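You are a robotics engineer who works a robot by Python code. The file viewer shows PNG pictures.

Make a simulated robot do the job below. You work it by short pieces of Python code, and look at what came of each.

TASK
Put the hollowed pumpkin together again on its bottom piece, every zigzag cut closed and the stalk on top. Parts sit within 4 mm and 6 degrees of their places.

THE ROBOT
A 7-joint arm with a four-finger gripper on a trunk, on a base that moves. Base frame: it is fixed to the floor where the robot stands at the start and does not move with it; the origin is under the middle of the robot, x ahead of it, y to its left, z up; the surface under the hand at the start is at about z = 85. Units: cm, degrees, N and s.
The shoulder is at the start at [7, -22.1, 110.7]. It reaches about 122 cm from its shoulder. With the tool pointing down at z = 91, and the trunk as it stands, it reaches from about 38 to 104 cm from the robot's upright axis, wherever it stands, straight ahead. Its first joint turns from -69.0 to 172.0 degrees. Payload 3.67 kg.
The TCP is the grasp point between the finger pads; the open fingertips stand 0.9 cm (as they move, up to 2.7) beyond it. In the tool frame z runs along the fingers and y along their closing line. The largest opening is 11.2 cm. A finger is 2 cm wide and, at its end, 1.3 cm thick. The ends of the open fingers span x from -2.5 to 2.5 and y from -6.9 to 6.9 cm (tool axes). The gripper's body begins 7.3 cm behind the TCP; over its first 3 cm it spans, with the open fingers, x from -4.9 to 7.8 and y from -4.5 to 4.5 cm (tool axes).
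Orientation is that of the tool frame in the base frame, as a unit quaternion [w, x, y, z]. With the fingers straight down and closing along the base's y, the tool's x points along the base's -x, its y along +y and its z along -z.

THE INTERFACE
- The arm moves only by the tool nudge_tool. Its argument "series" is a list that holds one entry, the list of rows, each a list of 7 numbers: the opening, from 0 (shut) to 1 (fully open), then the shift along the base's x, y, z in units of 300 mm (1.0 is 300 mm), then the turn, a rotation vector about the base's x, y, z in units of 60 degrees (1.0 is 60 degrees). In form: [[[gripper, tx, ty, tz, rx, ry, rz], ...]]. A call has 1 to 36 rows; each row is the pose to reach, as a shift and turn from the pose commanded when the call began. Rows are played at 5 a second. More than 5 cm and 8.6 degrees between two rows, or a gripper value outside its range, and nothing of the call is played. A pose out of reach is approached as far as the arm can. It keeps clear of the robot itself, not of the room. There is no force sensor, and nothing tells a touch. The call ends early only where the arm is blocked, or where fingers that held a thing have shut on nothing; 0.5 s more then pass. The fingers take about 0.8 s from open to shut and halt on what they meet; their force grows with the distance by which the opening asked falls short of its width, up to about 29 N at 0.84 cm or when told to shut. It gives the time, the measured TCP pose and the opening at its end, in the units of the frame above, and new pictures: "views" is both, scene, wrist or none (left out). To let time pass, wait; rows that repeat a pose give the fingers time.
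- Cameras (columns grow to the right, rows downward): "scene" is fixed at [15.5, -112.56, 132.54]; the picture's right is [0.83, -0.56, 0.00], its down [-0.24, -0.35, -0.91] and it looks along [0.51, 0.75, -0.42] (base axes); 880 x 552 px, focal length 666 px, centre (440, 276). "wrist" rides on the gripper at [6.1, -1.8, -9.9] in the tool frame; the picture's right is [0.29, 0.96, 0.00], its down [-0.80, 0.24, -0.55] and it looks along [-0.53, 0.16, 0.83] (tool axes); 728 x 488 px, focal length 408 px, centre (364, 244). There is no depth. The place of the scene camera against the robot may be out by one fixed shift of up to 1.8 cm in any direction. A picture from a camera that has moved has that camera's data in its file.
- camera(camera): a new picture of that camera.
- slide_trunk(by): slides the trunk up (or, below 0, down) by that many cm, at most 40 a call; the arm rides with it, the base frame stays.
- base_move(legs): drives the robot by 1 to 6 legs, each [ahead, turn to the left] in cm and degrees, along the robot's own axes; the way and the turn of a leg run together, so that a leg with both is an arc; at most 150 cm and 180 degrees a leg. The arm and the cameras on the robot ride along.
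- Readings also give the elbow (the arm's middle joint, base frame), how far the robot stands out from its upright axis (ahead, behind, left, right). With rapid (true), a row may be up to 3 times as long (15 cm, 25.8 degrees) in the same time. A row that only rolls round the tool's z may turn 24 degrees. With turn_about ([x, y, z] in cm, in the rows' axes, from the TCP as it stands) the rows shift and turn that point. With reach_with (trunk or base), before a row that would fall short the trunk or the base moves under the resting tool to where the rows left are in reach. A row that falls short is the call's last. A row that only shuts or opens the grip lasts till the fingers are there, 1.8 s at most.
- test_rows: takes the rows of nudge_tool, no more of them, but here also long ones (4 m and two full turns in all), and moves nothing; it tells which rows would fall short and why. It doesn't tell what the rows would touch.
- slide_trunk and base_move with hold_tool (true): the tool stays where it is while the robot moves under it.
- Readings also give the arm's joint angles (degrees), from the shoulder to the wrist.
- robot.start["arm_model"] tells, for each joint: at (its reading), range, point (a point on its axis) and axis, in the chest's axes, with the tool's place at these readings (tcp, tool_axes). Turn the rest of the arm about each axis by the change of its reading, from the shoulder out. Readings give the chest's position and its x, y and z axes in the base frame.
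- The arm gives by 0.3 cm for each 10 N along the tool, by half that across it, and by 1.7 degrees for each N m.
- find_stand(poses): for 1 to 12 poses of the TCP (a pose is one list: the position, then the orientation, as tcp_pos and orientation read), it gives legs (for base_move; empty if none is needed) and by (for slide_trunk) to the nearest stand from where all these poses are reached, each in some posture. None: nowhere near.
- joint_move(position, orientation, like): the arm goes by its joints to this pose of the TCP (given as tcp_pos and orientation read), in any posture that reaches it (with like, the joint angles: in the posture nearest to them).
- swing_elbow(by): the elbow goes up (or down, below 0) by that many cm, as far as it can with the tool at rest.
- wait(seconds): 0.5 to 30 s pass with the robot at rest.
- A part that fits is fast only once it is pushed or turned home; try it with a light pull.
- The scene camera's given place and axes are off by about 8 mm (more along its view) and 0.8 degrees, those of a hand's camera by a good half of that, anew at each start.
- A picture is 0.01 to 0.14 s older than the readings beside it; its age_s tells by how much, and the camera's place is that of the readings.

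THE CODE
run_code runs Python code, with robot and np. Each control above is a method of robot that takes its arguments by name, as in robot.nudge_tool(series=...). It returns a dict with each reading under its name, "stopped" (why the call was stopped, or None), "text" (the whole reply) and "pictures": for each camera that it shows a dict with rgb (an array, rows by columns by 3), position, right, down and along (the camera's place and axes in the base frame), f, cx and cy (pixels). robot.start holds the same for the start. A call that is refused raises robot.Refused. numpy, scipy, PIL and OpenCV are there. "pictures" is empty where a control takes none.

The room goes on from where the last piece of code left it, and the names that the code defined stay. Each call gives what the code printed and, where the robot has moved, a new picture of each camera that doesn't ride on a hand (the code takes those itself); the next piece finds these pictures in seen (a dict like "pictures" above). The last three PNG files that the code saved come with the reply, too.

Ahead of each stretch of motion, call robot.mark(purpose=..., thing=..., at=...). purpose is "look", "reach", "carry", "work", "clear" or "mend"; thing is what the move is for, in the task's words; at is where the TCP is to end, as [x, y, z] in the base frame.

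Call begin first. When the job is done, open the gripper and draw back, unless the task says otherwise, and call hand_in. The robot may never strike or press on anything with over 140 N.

Request:
begin()

```text
The code runs in /workdir/runs/start0.
clock: 0.0
tcp_pos: [58.99, -23.72, 111.44]
orientation: [0.001, 0.0, 1.0, 0.0]
width: 11.23
joint angles: [169.6, 12.0, 6.3, 119.4, -16.4, -52.4, 14.2]
elbow: [19.72, -32.58, 160.06]
trunk travel left (down, up): [-55.5, 28.5]
robot x, y, heading: [0.03, -0.02, -0.1]
stands out: [65.3, 28.0, 30.0, 39.9]
chest position: [0.07, -0.09, 110.75]
chest axes: [[1.0, 0.0, -0.0001], [0.0, 1.0, 0.0003], [0.0001, -0.0003, 1.0]]
at 0 s; pictures: scene
```

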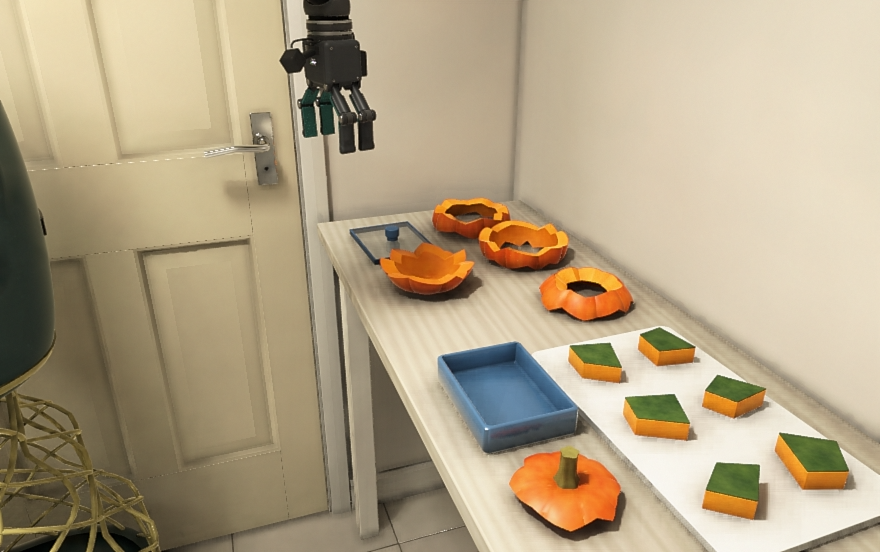

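```python
from PIL import Image
import cv2
print({k:v for k,v in robot.start.items() if k not in('pictures',)})
s=robot.camera(camera='scene')['pictures']['scene']
w=robot.camera(camera='wrist')['pictures']['wrist']
for p in (s,w): print({k:v for k,v in p.items() if k!='rgb'})
Image.fromarray(w['rgb']).save('w0.png')
Image.fromarray(s['rgb']).save('s0.png')
Image.fromarray(s['rgb'][170:340,360:660]).resize((1500,850),Image.LANCZOS).save('s0c.png')
```

```text
{'stopped': None, 'text': 'clock: 0.0\ntcp_pos: [58.99, -23.72, 111.44]\norientation: [0.001, 0.0, 1.0, 0.0]\nwidth: 11.23\njoint angles: [169.6, 12.0, 6.3, 119.4, -16.4, -52.4, 14.2]\nelbow: [19.72, -32.58, 160.06]\ntrunk travel left (down, up): [-55.5, 28.5]\nrobot x, y, heading: [0.03, -0.02, -0.1]\nstands out: [65.3, 28.0, 30.0, 39.9]\nchest position: [0.07, -0.09, 110.75]\nchest axes: [[1.0, 0.0, -0.0001], [0.0, 1.0, 0.0003], [0.0001, -0.0003, 1.0]]', 'clock': 0.0, 'tcp_pos': [58.99, -23.72, 111.44], 'orientation': [0.001, 0.0, 1.0, 0.0], 'width': 11.23, 'joint angles': [169.6, 12.0, 6.3, 119.4, -16.4, -52.4, 14.2], 'elbow': [19.72, -32.58, 160.06], 'trunk travel left (down, up)': [-55.5, 28.5], 'robot x, y, heading': [0.03, -0.02, -0.1], 'stands out': [65.3, 28.0, 30.0, 39.9], 'chest position': [0.07, -0.09, 110.75], 'chest axes': [[1.0, 0.0, -0.0001], [0.0, 1.0, 0.0003], [0.0001, -0.0003, 1.0]], 'arm_model': {'at': [169.59, 12.05, 6.28, 119.4, -16.44, -52.38, 14.21], 'range': [[-66.0, 170.0], [-23.0, 147.0], [-147.0, 147.0], [2.0, 144.0], [-164.0, 164.0], [-115.0, 115.0], [-172.0, 172.0]], 'point': [[6.99, -13.58, 0.01], [6.99, -22.11, 0.02], [9.74, -25.36, 15.02], [19.76, -32.56, 49.46], [33.89, -30.03, 42.89], [58.98, -23.65, 23.01], [58.99, -23.65, 17.51]], 'axis': [[0.0, -1.0, 0.0003], [0.9836, -0.0001,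 -0.1806], [0.1766, -0.2084, 0.962], [-0.0701, 0.9722, 0.2235], [0.7687, 0.1954, -0.6091], [0.2471, -0.969, 0.001], [0.002, -0.0005, -1.0]], 'slides': [False, False, False, False, False, False, False], 'tcp': [59.02, -23.66, 0.86], 'tool_axes': [[-1.0, -0.0017, -0.002], [-0.0017, 1.0, -0.0005], [0.002, -0.0005, -1.0]]}}
{'position': array([  15.5 , -112.56,  132.54]), 'right': array([ 0.8269, -0.5624,  0.    ]), 'down': array([-0.2351, -0.3456, -0.9084]), 'along': array([ 0.5109,  0.7512, -0.418 ]), 'f': 666.2, 'cx': 440.0, 'cy': 276.0, 'age_s': 0.019}
{'position': array([ 53.  , -25.47, 121.59]), 'right': array([-0.2907,  0.9568, -0.0023]), 'down': array([0.7962, 0.2432, 0.554 ]), 'along': array([ 0.5306,  0.1592, -0.8326]), 'f': 408.1, 'cx': 364.0, 'cy': 244.0, 'age_s': 0.04}
at 0 s; pictures: w0.png, s0.png, s0c.png
```

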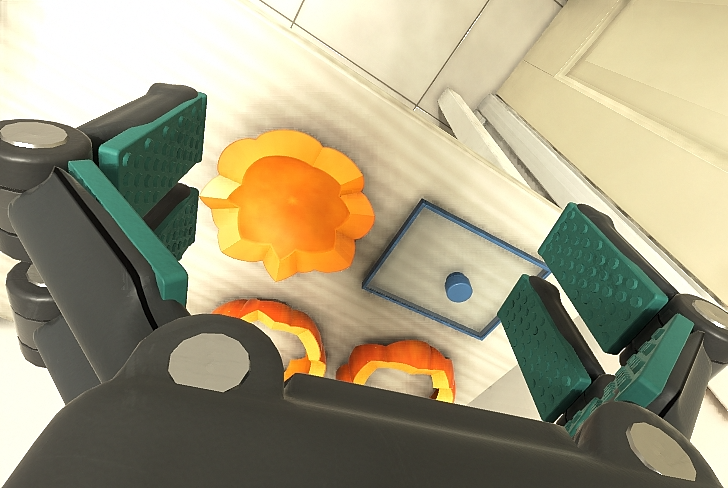

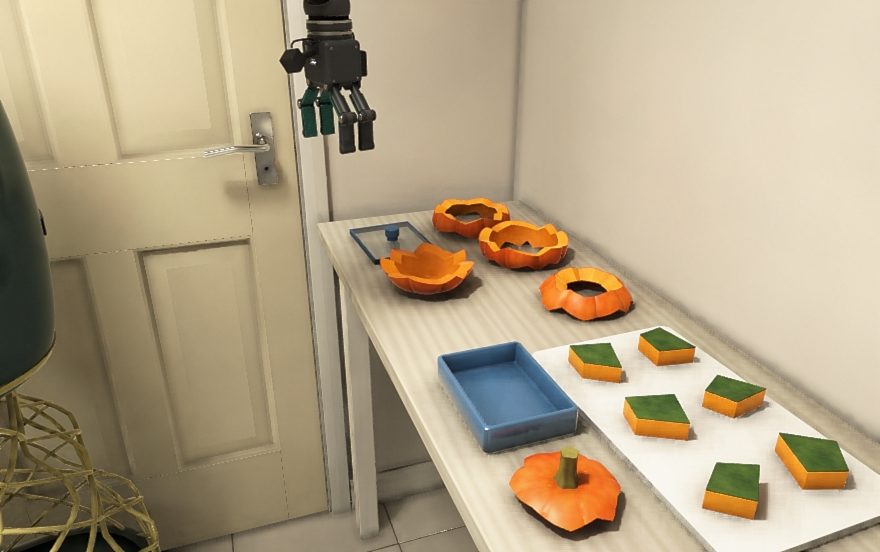

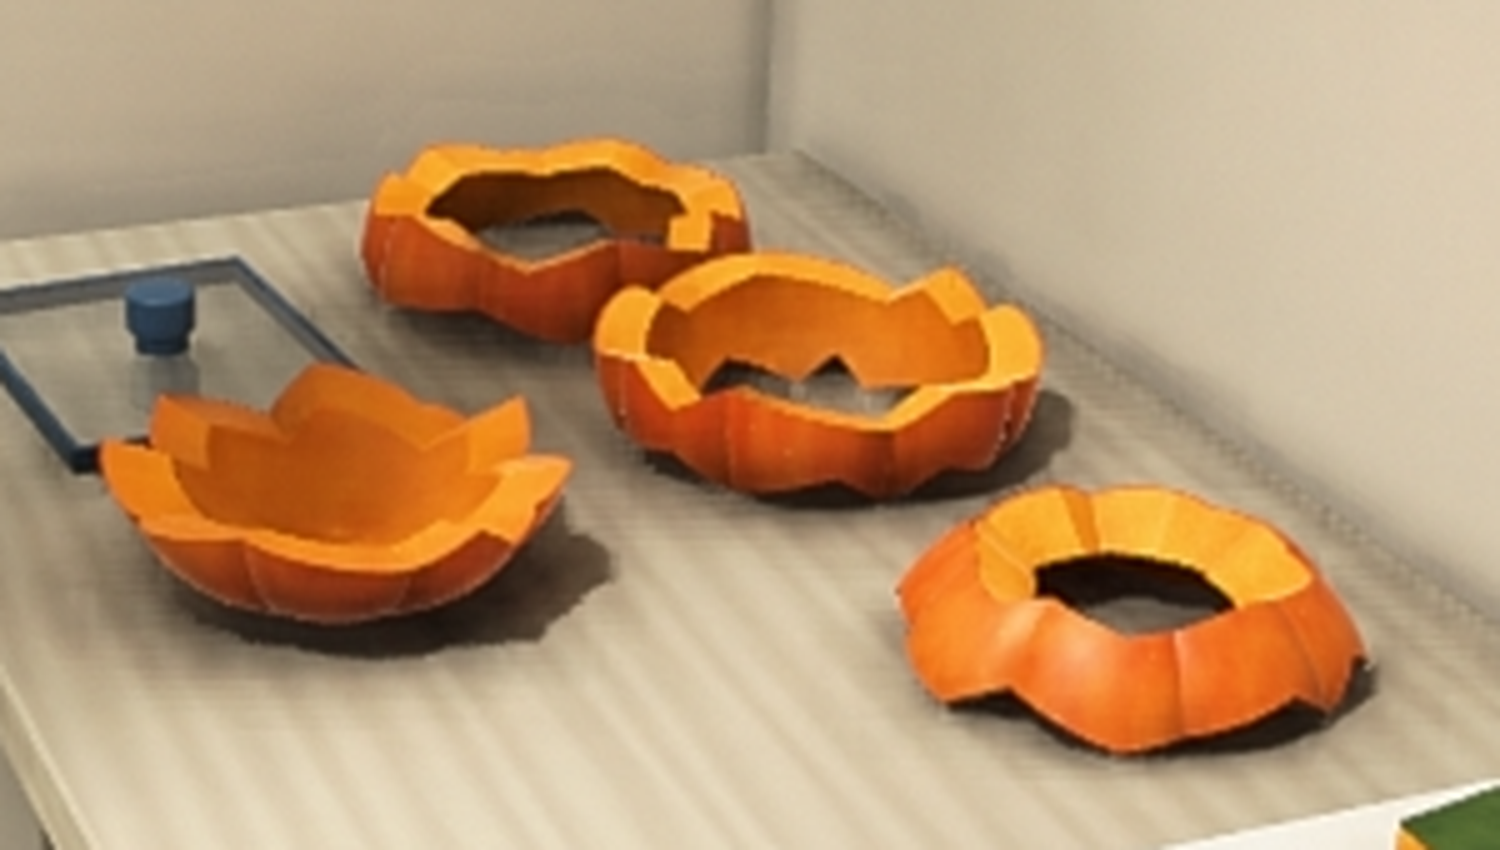

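```python
from scipy.spatial.transform import Rotation as Rot
def ray(p,u,v):
    d=p['along']+p['right']*(u-p['cx'])/p['f']+p['down']*(v-p['cy'])/p['f']
    return d/np.linalg.norm(d)
def onz(p,u,v,z):
    d=ray(p,u,v); return p['position']+d*(z-p['position'][2])/d[2]
def proj(p,X):
    X=np.asarray(X,float)-p['position']
    z=X@p['along']
    return np.stack([p['cx']+p['f']*(X@p['right'])/z,p['cy']+p['f']*(X@p['down'])/z],-1)
def tri(obs):
    A=np.zeros((3,3));b=np.zeros(3)
    for p,u,v in obs:
        d=ray(p,u,v);M=np.eye(3)-np.outer(d,d);A+=M;b+=M@p['position']
    X=np.linalg.solve(A,b)
    return X,[np.round(proj(p,X)-[u,v],1) for p,u,v in obs]
from PIL import ImageDraw
def crop(p,x0,y0,x1,y1,k,name,grid=20,pts=None,gamma=1):
    rgb=p['rgb'] if isinstance(p,dict) else p
    a=rgb[y0:y1,x0:x1]
    if gamma!=1: a=(255*(a/255.)**gamma).astype(np.uint8)
    im=Image.fromarray(a).resize(((x1-x0)*k,(y1-y0)*k),Image.BICUBIC)
    d=ImageDraw.Draw(im)
    if grid:
        for x in range(-(-x0//grid)*grid,x1,grid):
            d.line([((x-x0+.5)*k,0),((x-x0+.5)*k,8)],fill=(0,0,255));d.text(((x-x0+.5)*k+2,8),str(x),fill=(0,0,255))
            for y in range(-(-y0//grid)*grid,y1,grid):
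                X,Y=(x-x0+.5)*k,(y-y0+.5)*k
                d.ellipse([X-1,Y-1,X+1,Y+1],fill=(0,0,255))
        for y in range(-(-y0//grid)*grid,y1,grid):
            d.line([(0,(y-y0+.5)*k),(8,(y-y0+.5)*k)],fill=(0,0,255));d.text((10,(y-y0+.5)*k-4),str(y),fill=(0,0,255))
    if pts is not None:
        for i,(u,v) in enumerate(pts):
            X,Y=(u-x0+.5)*k,(v-y0+.5)*k
            d.ellipse([X-3,Y-3,X+3,Y+3],outline=(0,160,0));d.text((X+4,Y+2),str(i),fill=(0,100,0))
    im.save(name)
    return im
s0,w0=s,w
for n,(u,v,z) in dict(bottom=(427,267,89),A=(523,237,89),B=(471,210,89),C=(588,280,89),lid=(567,487,87.5),stalk=(569,452,92)).items():
    print(n,onz(s,u,v,z).round(1))
print(onz(w,288,204,88))
print('knob',tri([(s,392,229),(w,459,291)]))
print('lidcorner',tri([(s,376,263),(w,362,289)]))
print('lidcorner',tri([(s,407.5,221.5),(w,483,340)]))
crop(w,190,115,390,295,6,'a.png')
crop(s,370,230,490,310,10,'b.png',10)
crop(s,500,435,640,545,8,'c.png',10)
```

```text
bottom [ 68.9 -30.3  89. ]
A [ 90.4 -28.9  89. ]
B [ 91.5 -11.8  89. ]
C [ 86.8 -48.4  89. ]
lid [ 53.4 -78.4  87.5]
stalk [ 53.  -78.6  92. ]
[ 72.19964948 -27.09256643  88.        ]
knob (array([76.87401155, -7.03633078, 87.06568195]), [array([ 3.8, -2.3]), array([ 4.2, -6.8])])
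lidcorner (array([ 71.43997315, -17.94074378,  89.14193858]), [array([ 24.7, -23.4]), array([ 22.6, -60.7])])
lidcorner (array([84.88246253,  0.29111607, 84.87213662]), [array([ 3.5, -2.6]), array([ 3.3, -6.5])])
at 0 s; pictures: a.png, b.png, c.png
```

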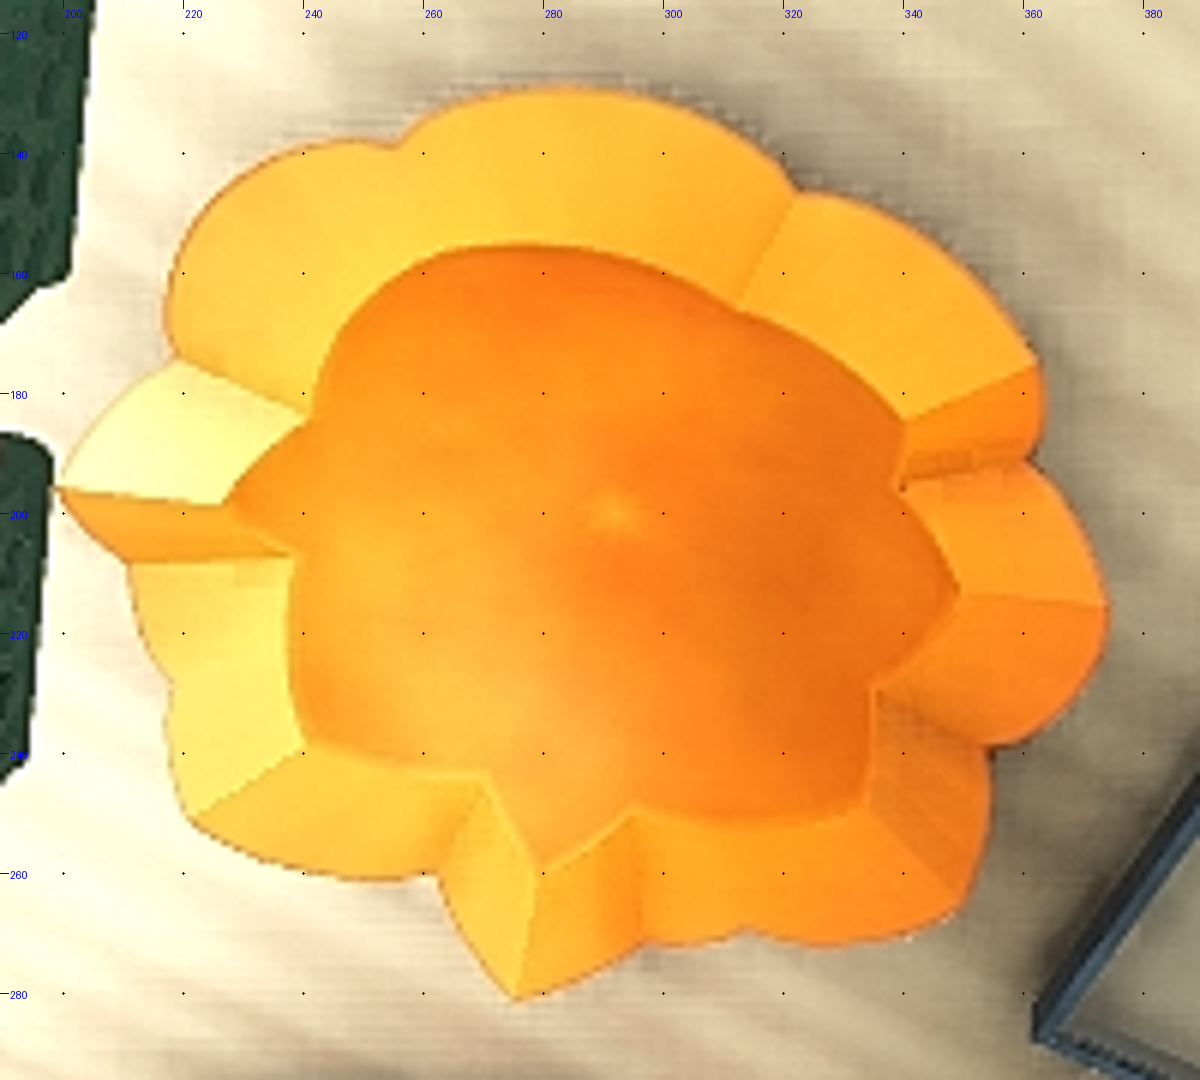

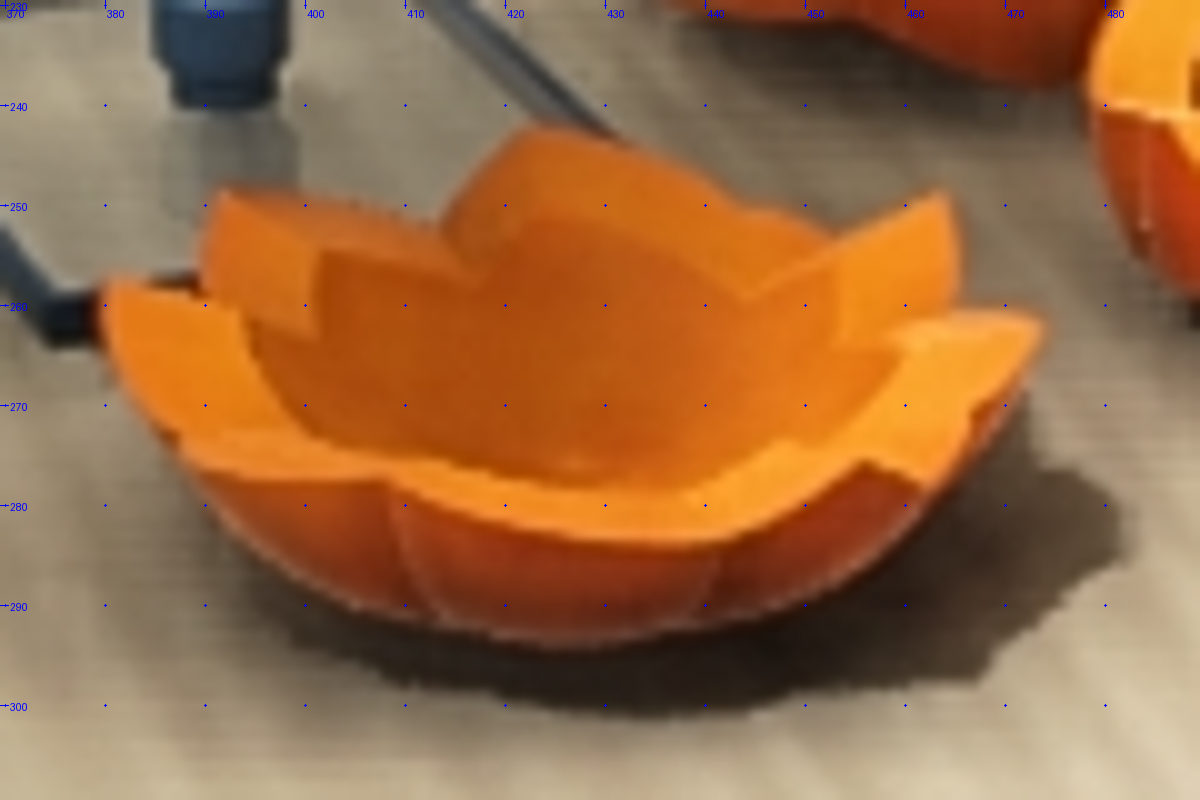

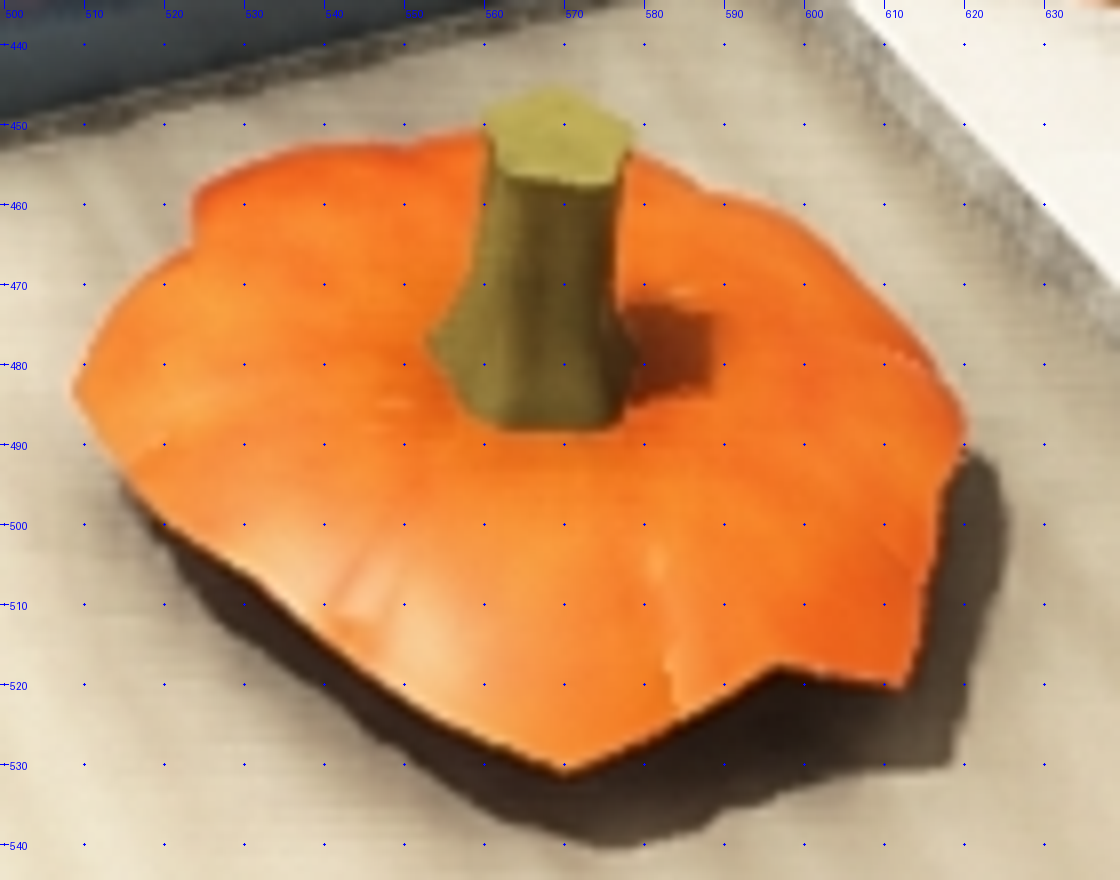

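```python
def q2R(q): return Rot.from_quat([q[1],q[2],q[3],q[0]])
def R2q(R):
    q=R.as_quat(); return [float(q[3]),float(q[0]),float(q[1]),float(q[2])]
R0=q2R([0,0,1,0])
cmd=dict(p=np.array(robot.start['tcp_pos'],float),R=R0,g=1.0)
views={}
def keep(name,r,cam='wrist'):
    p=dict(r['pictures'][cam]); p['tcp']=np.array(r['tcp_pos']); p['R']=q2R(r['orientation']); p['width']=r['width']; p['cam']=cam
    views[name]=p; return p
r=robot.camera(camera='wrist'); print(r.keys())
def snap(name,cam='wrist',n=1):
    acc=[]
    for i in range(n):
        r=robot.camera(camera=cam); acc.append(r['pictures'][cam]['rgb'].astype(float))
    if 'tcp_pos' not in r:
        for k in ('tcp_pos','orientation','width'): r[k]=last[k]
    p=keep(name,r,cam); p['rgb']=np.mean(acc,0).round().astype(np.uint8); return p
last=robot.start
snap('w0',n=3); snap('s0','scene',n=4)
def plan(wps,v=3.0,wdeg=6.5,minrows=3,ease=True):
    # wps: list of (pos,R,grip); smooth path through/near the waypoints
    P=[cmd['p']]+[np.array(x[0],float) for x in wps]; Rs=[cmd['R']]+[x[1] for x in wps]; G=[cmd['g']]+[x[2] for x in wps]
    L=[max(np.linalg.norm(P[i+1]-P[i])/v,np.degrees((Rs[i+1]*Rs[i].inv()).magnitude())/wdeg,1e-3) for i in range(len(wps))]
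    S=np.concatenate([[0],np.cumsum(L)])
    n=max(minrows,int(np.ceil(S[-1]+(2 if ease else 0))))
    sp=np.ones(n)
    if ease and n>=5: sp[0]=sp[-1]=0.33; sp[1]=sp[-2]=0.7
    ss=np.cumsum(sp)/sp.sum()*S[-1]
    out=[]
    for t in ss:
        i=min(np.searchsorted(S,t-1e-9)-1,len(L)-1); i=max(i,0); f=min((t-S[i])/L[i],1)
        out.append((P[i]+(P[i+1]-P[i])*f, Rot.from_rotvec((Rs[i+1]*Rs[i].inv()).as_rotvec()*f)*Rs[i], G[i]+(G[i+1]-G[i])*f))
    return out
def torows(path):
    rows=[];prev=np.zeros(3)
    for p,R,g in path:
        rv=(R*cmd['R'].inv()).as_rotvec(degrees=True)
        m=np.linalg.norm(rv)
        if m>1:
            alt=rv*(m-360)/m
            if np.linalg.norm(alt-prev)<np.linalg.norm(rv-prev): rv=alt
        prev=rv
        rows.append([float(np.clip(g,0,1))]+list(map(float,(p-cmd['p'])/30))+list(map(float,rv/60)))
    return rows
def play(path,**kw):
    global last
    while path:
        part,path=path[:36],path[36:]
        r=robot.nudge_tool(series=[torows(part)],**kw); last=r
        cmd.update(p=part[-1][0].copy(),R=part[-1][1],g=part[-1][2])
        err=np.array(r['tcp_pos'])-cmd['p']; ae=(q2R(r['orientation'])*cmd['R'].inv()).as_rotvec(degrees=True)
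        print('t',r['clock'],'tcp',r['tcp_pos'],'err',err.round(2),ae.round(2),'w',r['width'],'J',r['joint angles'],'stopped',r['stopped'])
        if r['stopped']:
            print(r['text']); cmd.update(p=np.array(r['tcp_pos']),R=q2R(r['orientation'])); break
    return r
def go(*wps,**kw): return play(plan(list(wps),**kw))
robot.mark(purpose='reach',thing='lower pumpkin ring',at=[67,-28,112])
r=go(([67,-28,112],R0,1))
p=snap('w1',n=3); Image.fromarray(p['rgb']).save('a.png')
```

```text
dict_keys(['stopped', 'text', 'taken', 'pictures'])
t 2.2 tcp [67.01, -28.03, 112.35] err [ 0.01 -0.03  0.35] [ 0.   -0.11  0.  ] w 11.23 J [162.8, 13.8, 4.5, 108.1, -17.4, -56.5, 10.0] stopped None
at 2 s; pictures: scene, a.png
```

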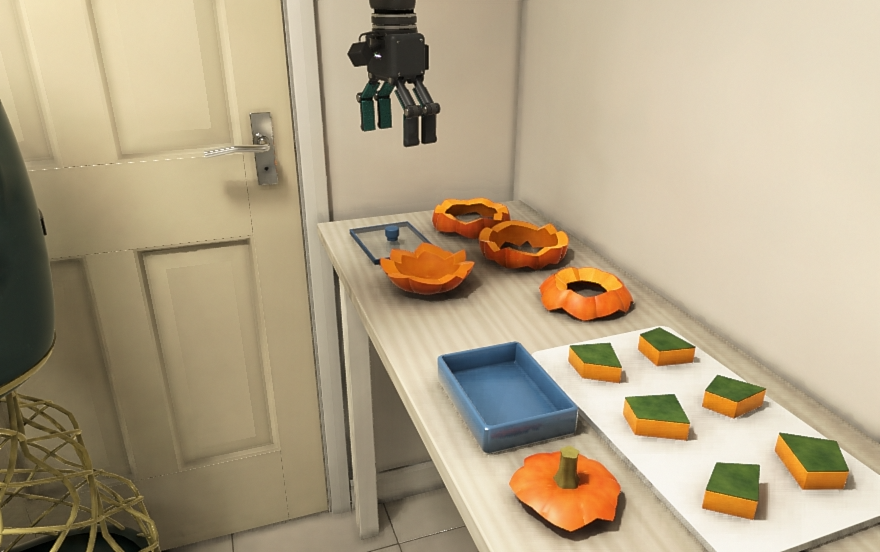

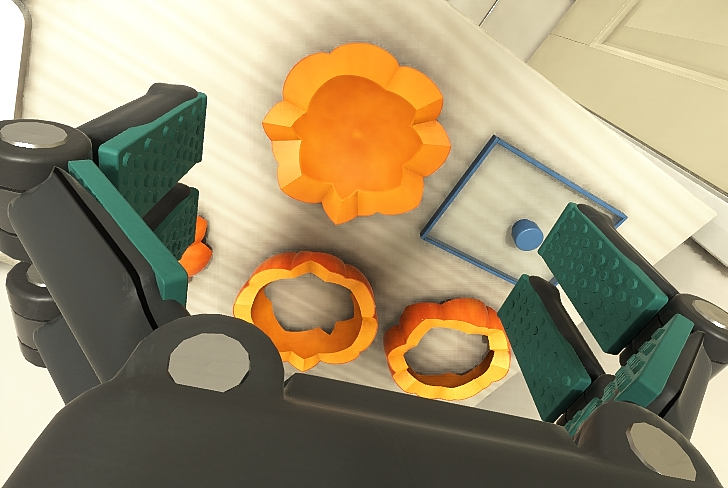

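```python
p=views['w1']; print({k:v for k,v in p.items() if k!='rgb'}); print(last['text'])
crop(p,255,35,460,230,6,'a.png')
crop(p,225,240,385,380,8,'b.png',10)
crop(views['s0'],470,212,580,280,12,'c.png',10)
```

```text
{'position': array([ 60.86, -29.74, 122.26]), 'right': array([-0.2907,  0.9568,  0.    ]), 'down': array([0.7965, 0.242 , 0.5542]), 'along': array([ 0.5302,  0.1612, -0.8324]), 'f': 408.1, 'cx': 364.0, 'cy': 244.0, 'age_s': 0.018, 'tcp': array([ 67.01, -28.03, 112.35]), 'R': Rotation.from_matrix(array([[-0.999998,  0.      ,  0.002   ],
                            [ 0.      ,  1.      ,  0.      ],
                            [-0.002   ,  0.      , -0.999998]])), 'width': 11.23, 'cam': 'wrist'}
clock: 2.2
tcp_pos: [67.01, -28.03, 112.35]
orientation: [0.001, 0.0, 1.0, 0.0]
width: 11.23
joint angles: [162.8, 13.8, 4.5, 108.1, -17.4, -56.5, 10.0]
elbow: [25.42, -33.8, 157.77]
joints allow a turn about the tool's z of: [120.0, -220.0]
trunk travel left (down, up): [-55.5, 28.5]
robot x, y, heading: [0.03, -0.02, -0.1]
stands out: [72.9, 28.0, 30.0, 41.6]
chest position: [0.07, -0.08, 110.75]
chest axes: [[1.0, 0.0, -0.0001], [0.0, 1.0, 0.0003], [0.0001, -0.0003, 1.0]]
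at 2 s; pictures: a.png, b.png, c.png
```

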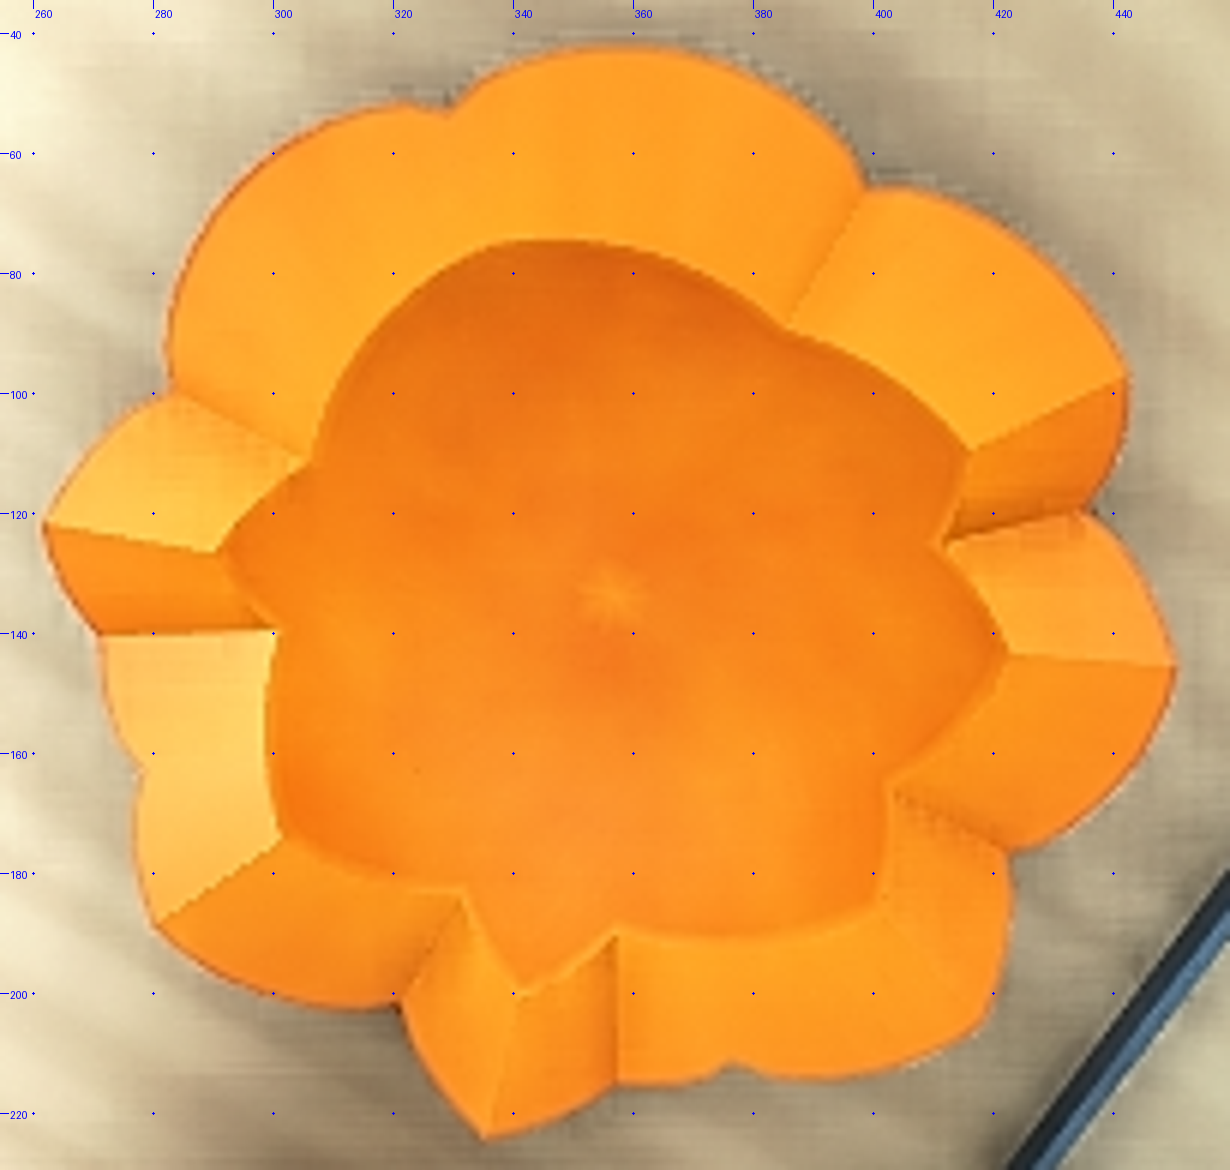

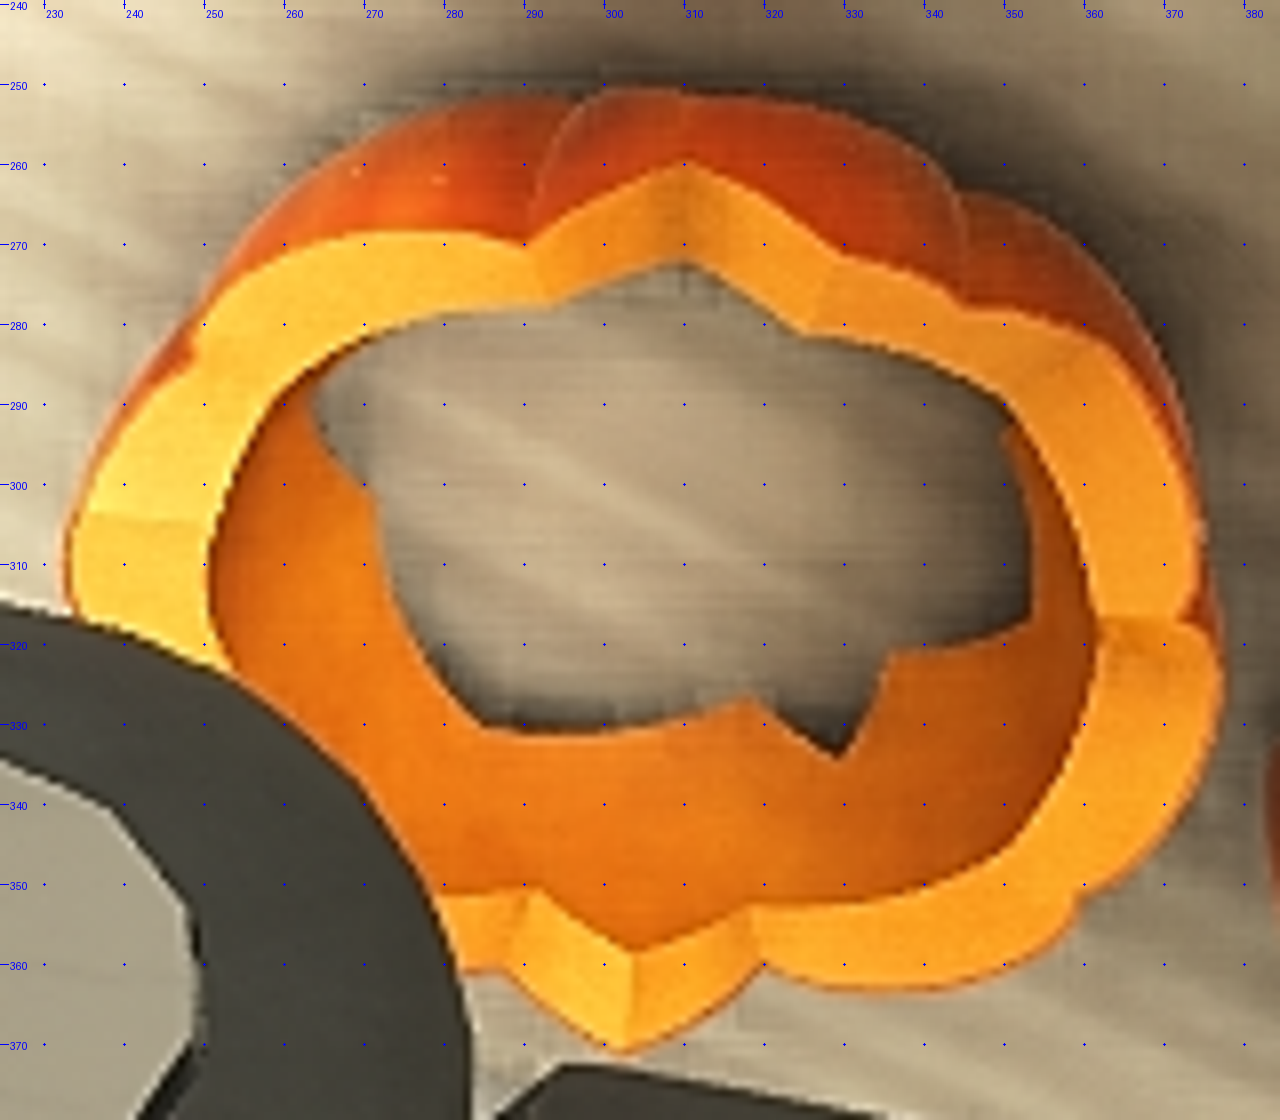

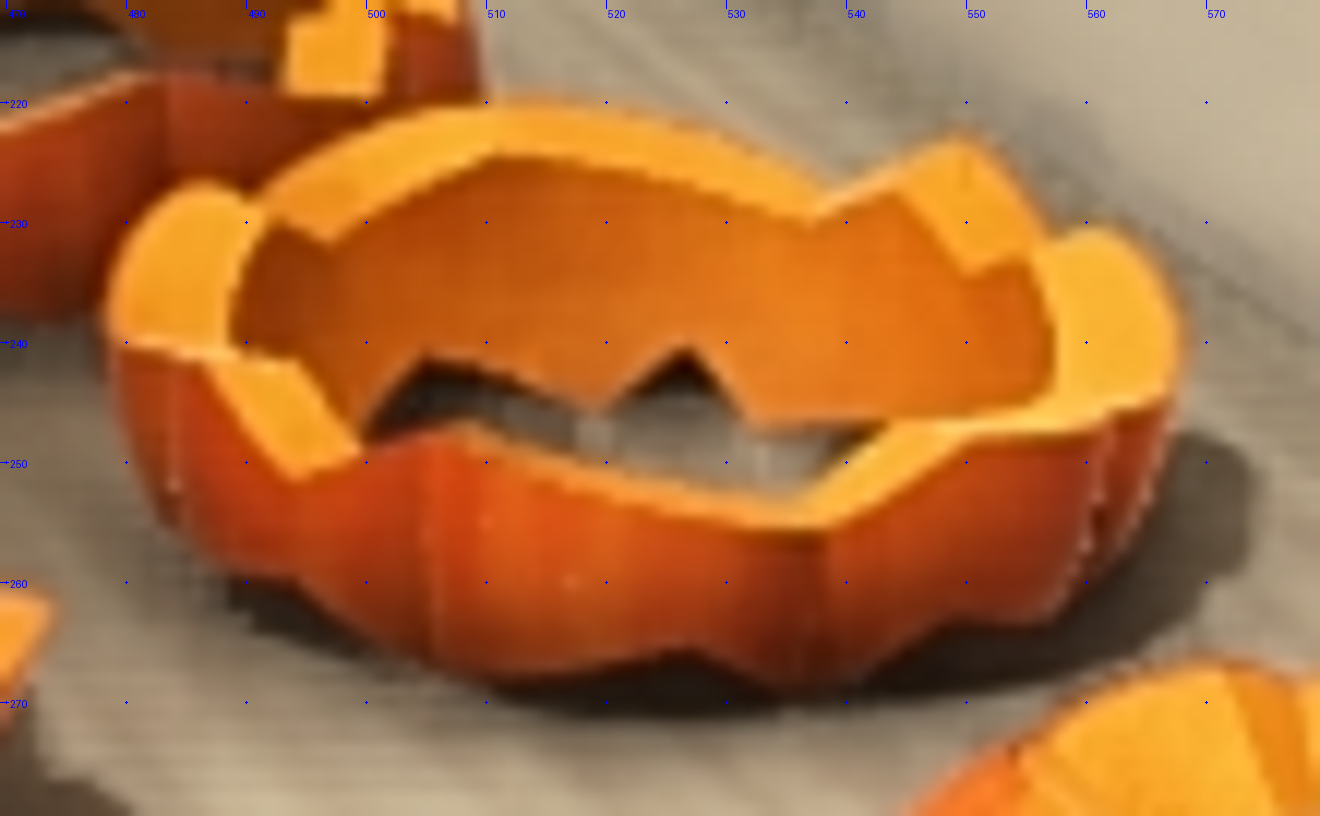

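```python
print({k:{kk:vv for kk,vv in v.items() if kk!='rgb'} for k,v in robot.start['pictures'].items()})
robot.mark(purpose='reach',thing='lower pumpkin ring',at=[85,-29,108])
r=go(([85,-29,108],R0,1))
p=snap('w2',n=3); Image.fromarray(p['rgb']).save('a.png'); print(p['position'],p['R'].inv().apply(p['position']-p['tcp']))
```

```text
{'scene': {'position': array([  15.5 , -112.56,  132.54]), 'right': array([ 0.8269, -0.5624,  0.    ]), 'down': array([-0.2351, -0.3456, -0.9084]), 'along': array([ 0.5109,  0.7512, -0.418 ]), 'f': 666.2, 'cx': 440.0, 'cy': 276.0, 'age_s': 0.019}, 'wrist': {'position': array([ 53.  , -25.47, 121.59]), 'right': array([-0.2907,  0.9568, -0.0023]), 'down': array([0.7962, 0.2432, 0.554 ]), 'along': array([ 0.5306,  0.1592, -0.8326]), 'f': 408.1, 'cx': 364.0, 'cy': 244.0, 'age_s': 0.04}}
t 4.5 tcp [85.03, -28.95, 107.99] err [ 0.03  0.05 -0.01] [0. 0. 0.] w 11.23 J [142.6, 12.2, 7.6, 81.3, -16.1, -62.9, 6.1] stopped None
[ 78.92 -30.62 118.05] [  6.11  -1.67 -10.06]
at 4 s; pictures: scene, a.png
```

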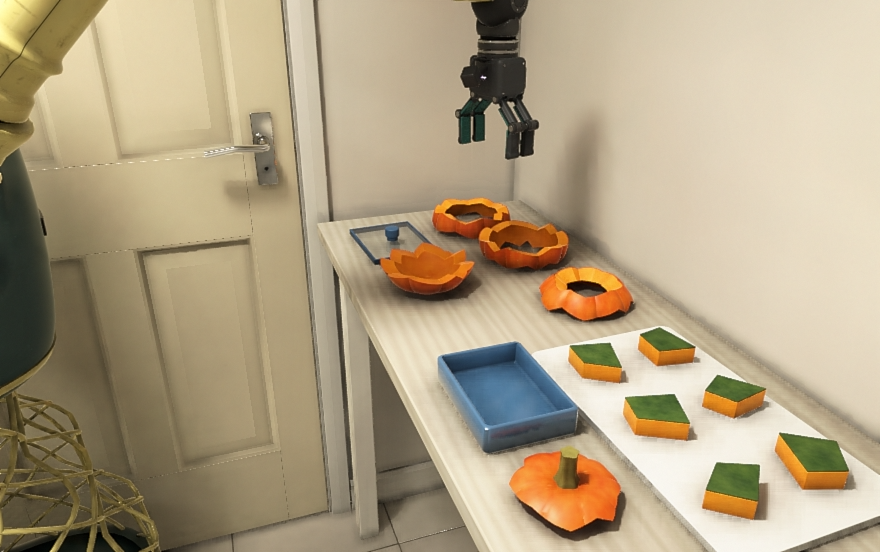

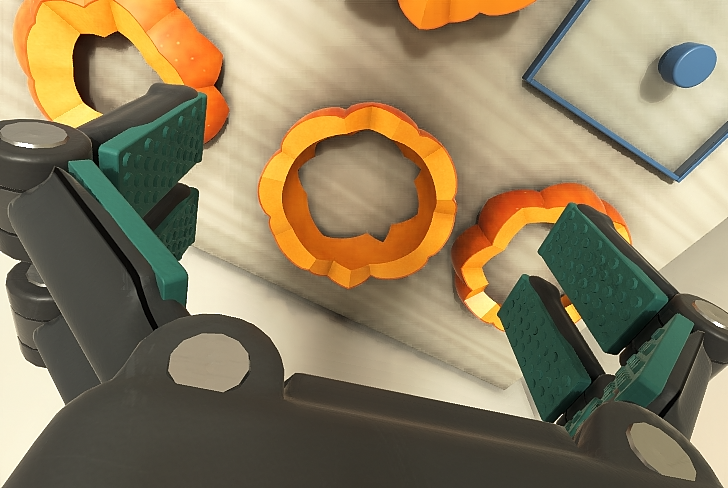

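```python
p=views['w2']
crop(p,250,92,466,298,6,'a.png')
def enh(p,ch=1,lo=90,hi=230):
    g=p['rgb'][...,ch].astype(float); g=np.clip((g-lo)/(hi-lo),0,1)*255
    return np.repeat(g.astype(np.uint8)[...,None],3,2)
crop(enh(p),250,92,466,298,6,'b.png')
crop(p,390,0,728,200,4,'c.png')
```

```text
at 4 s; pictures: a.png, b.png, c.png
```

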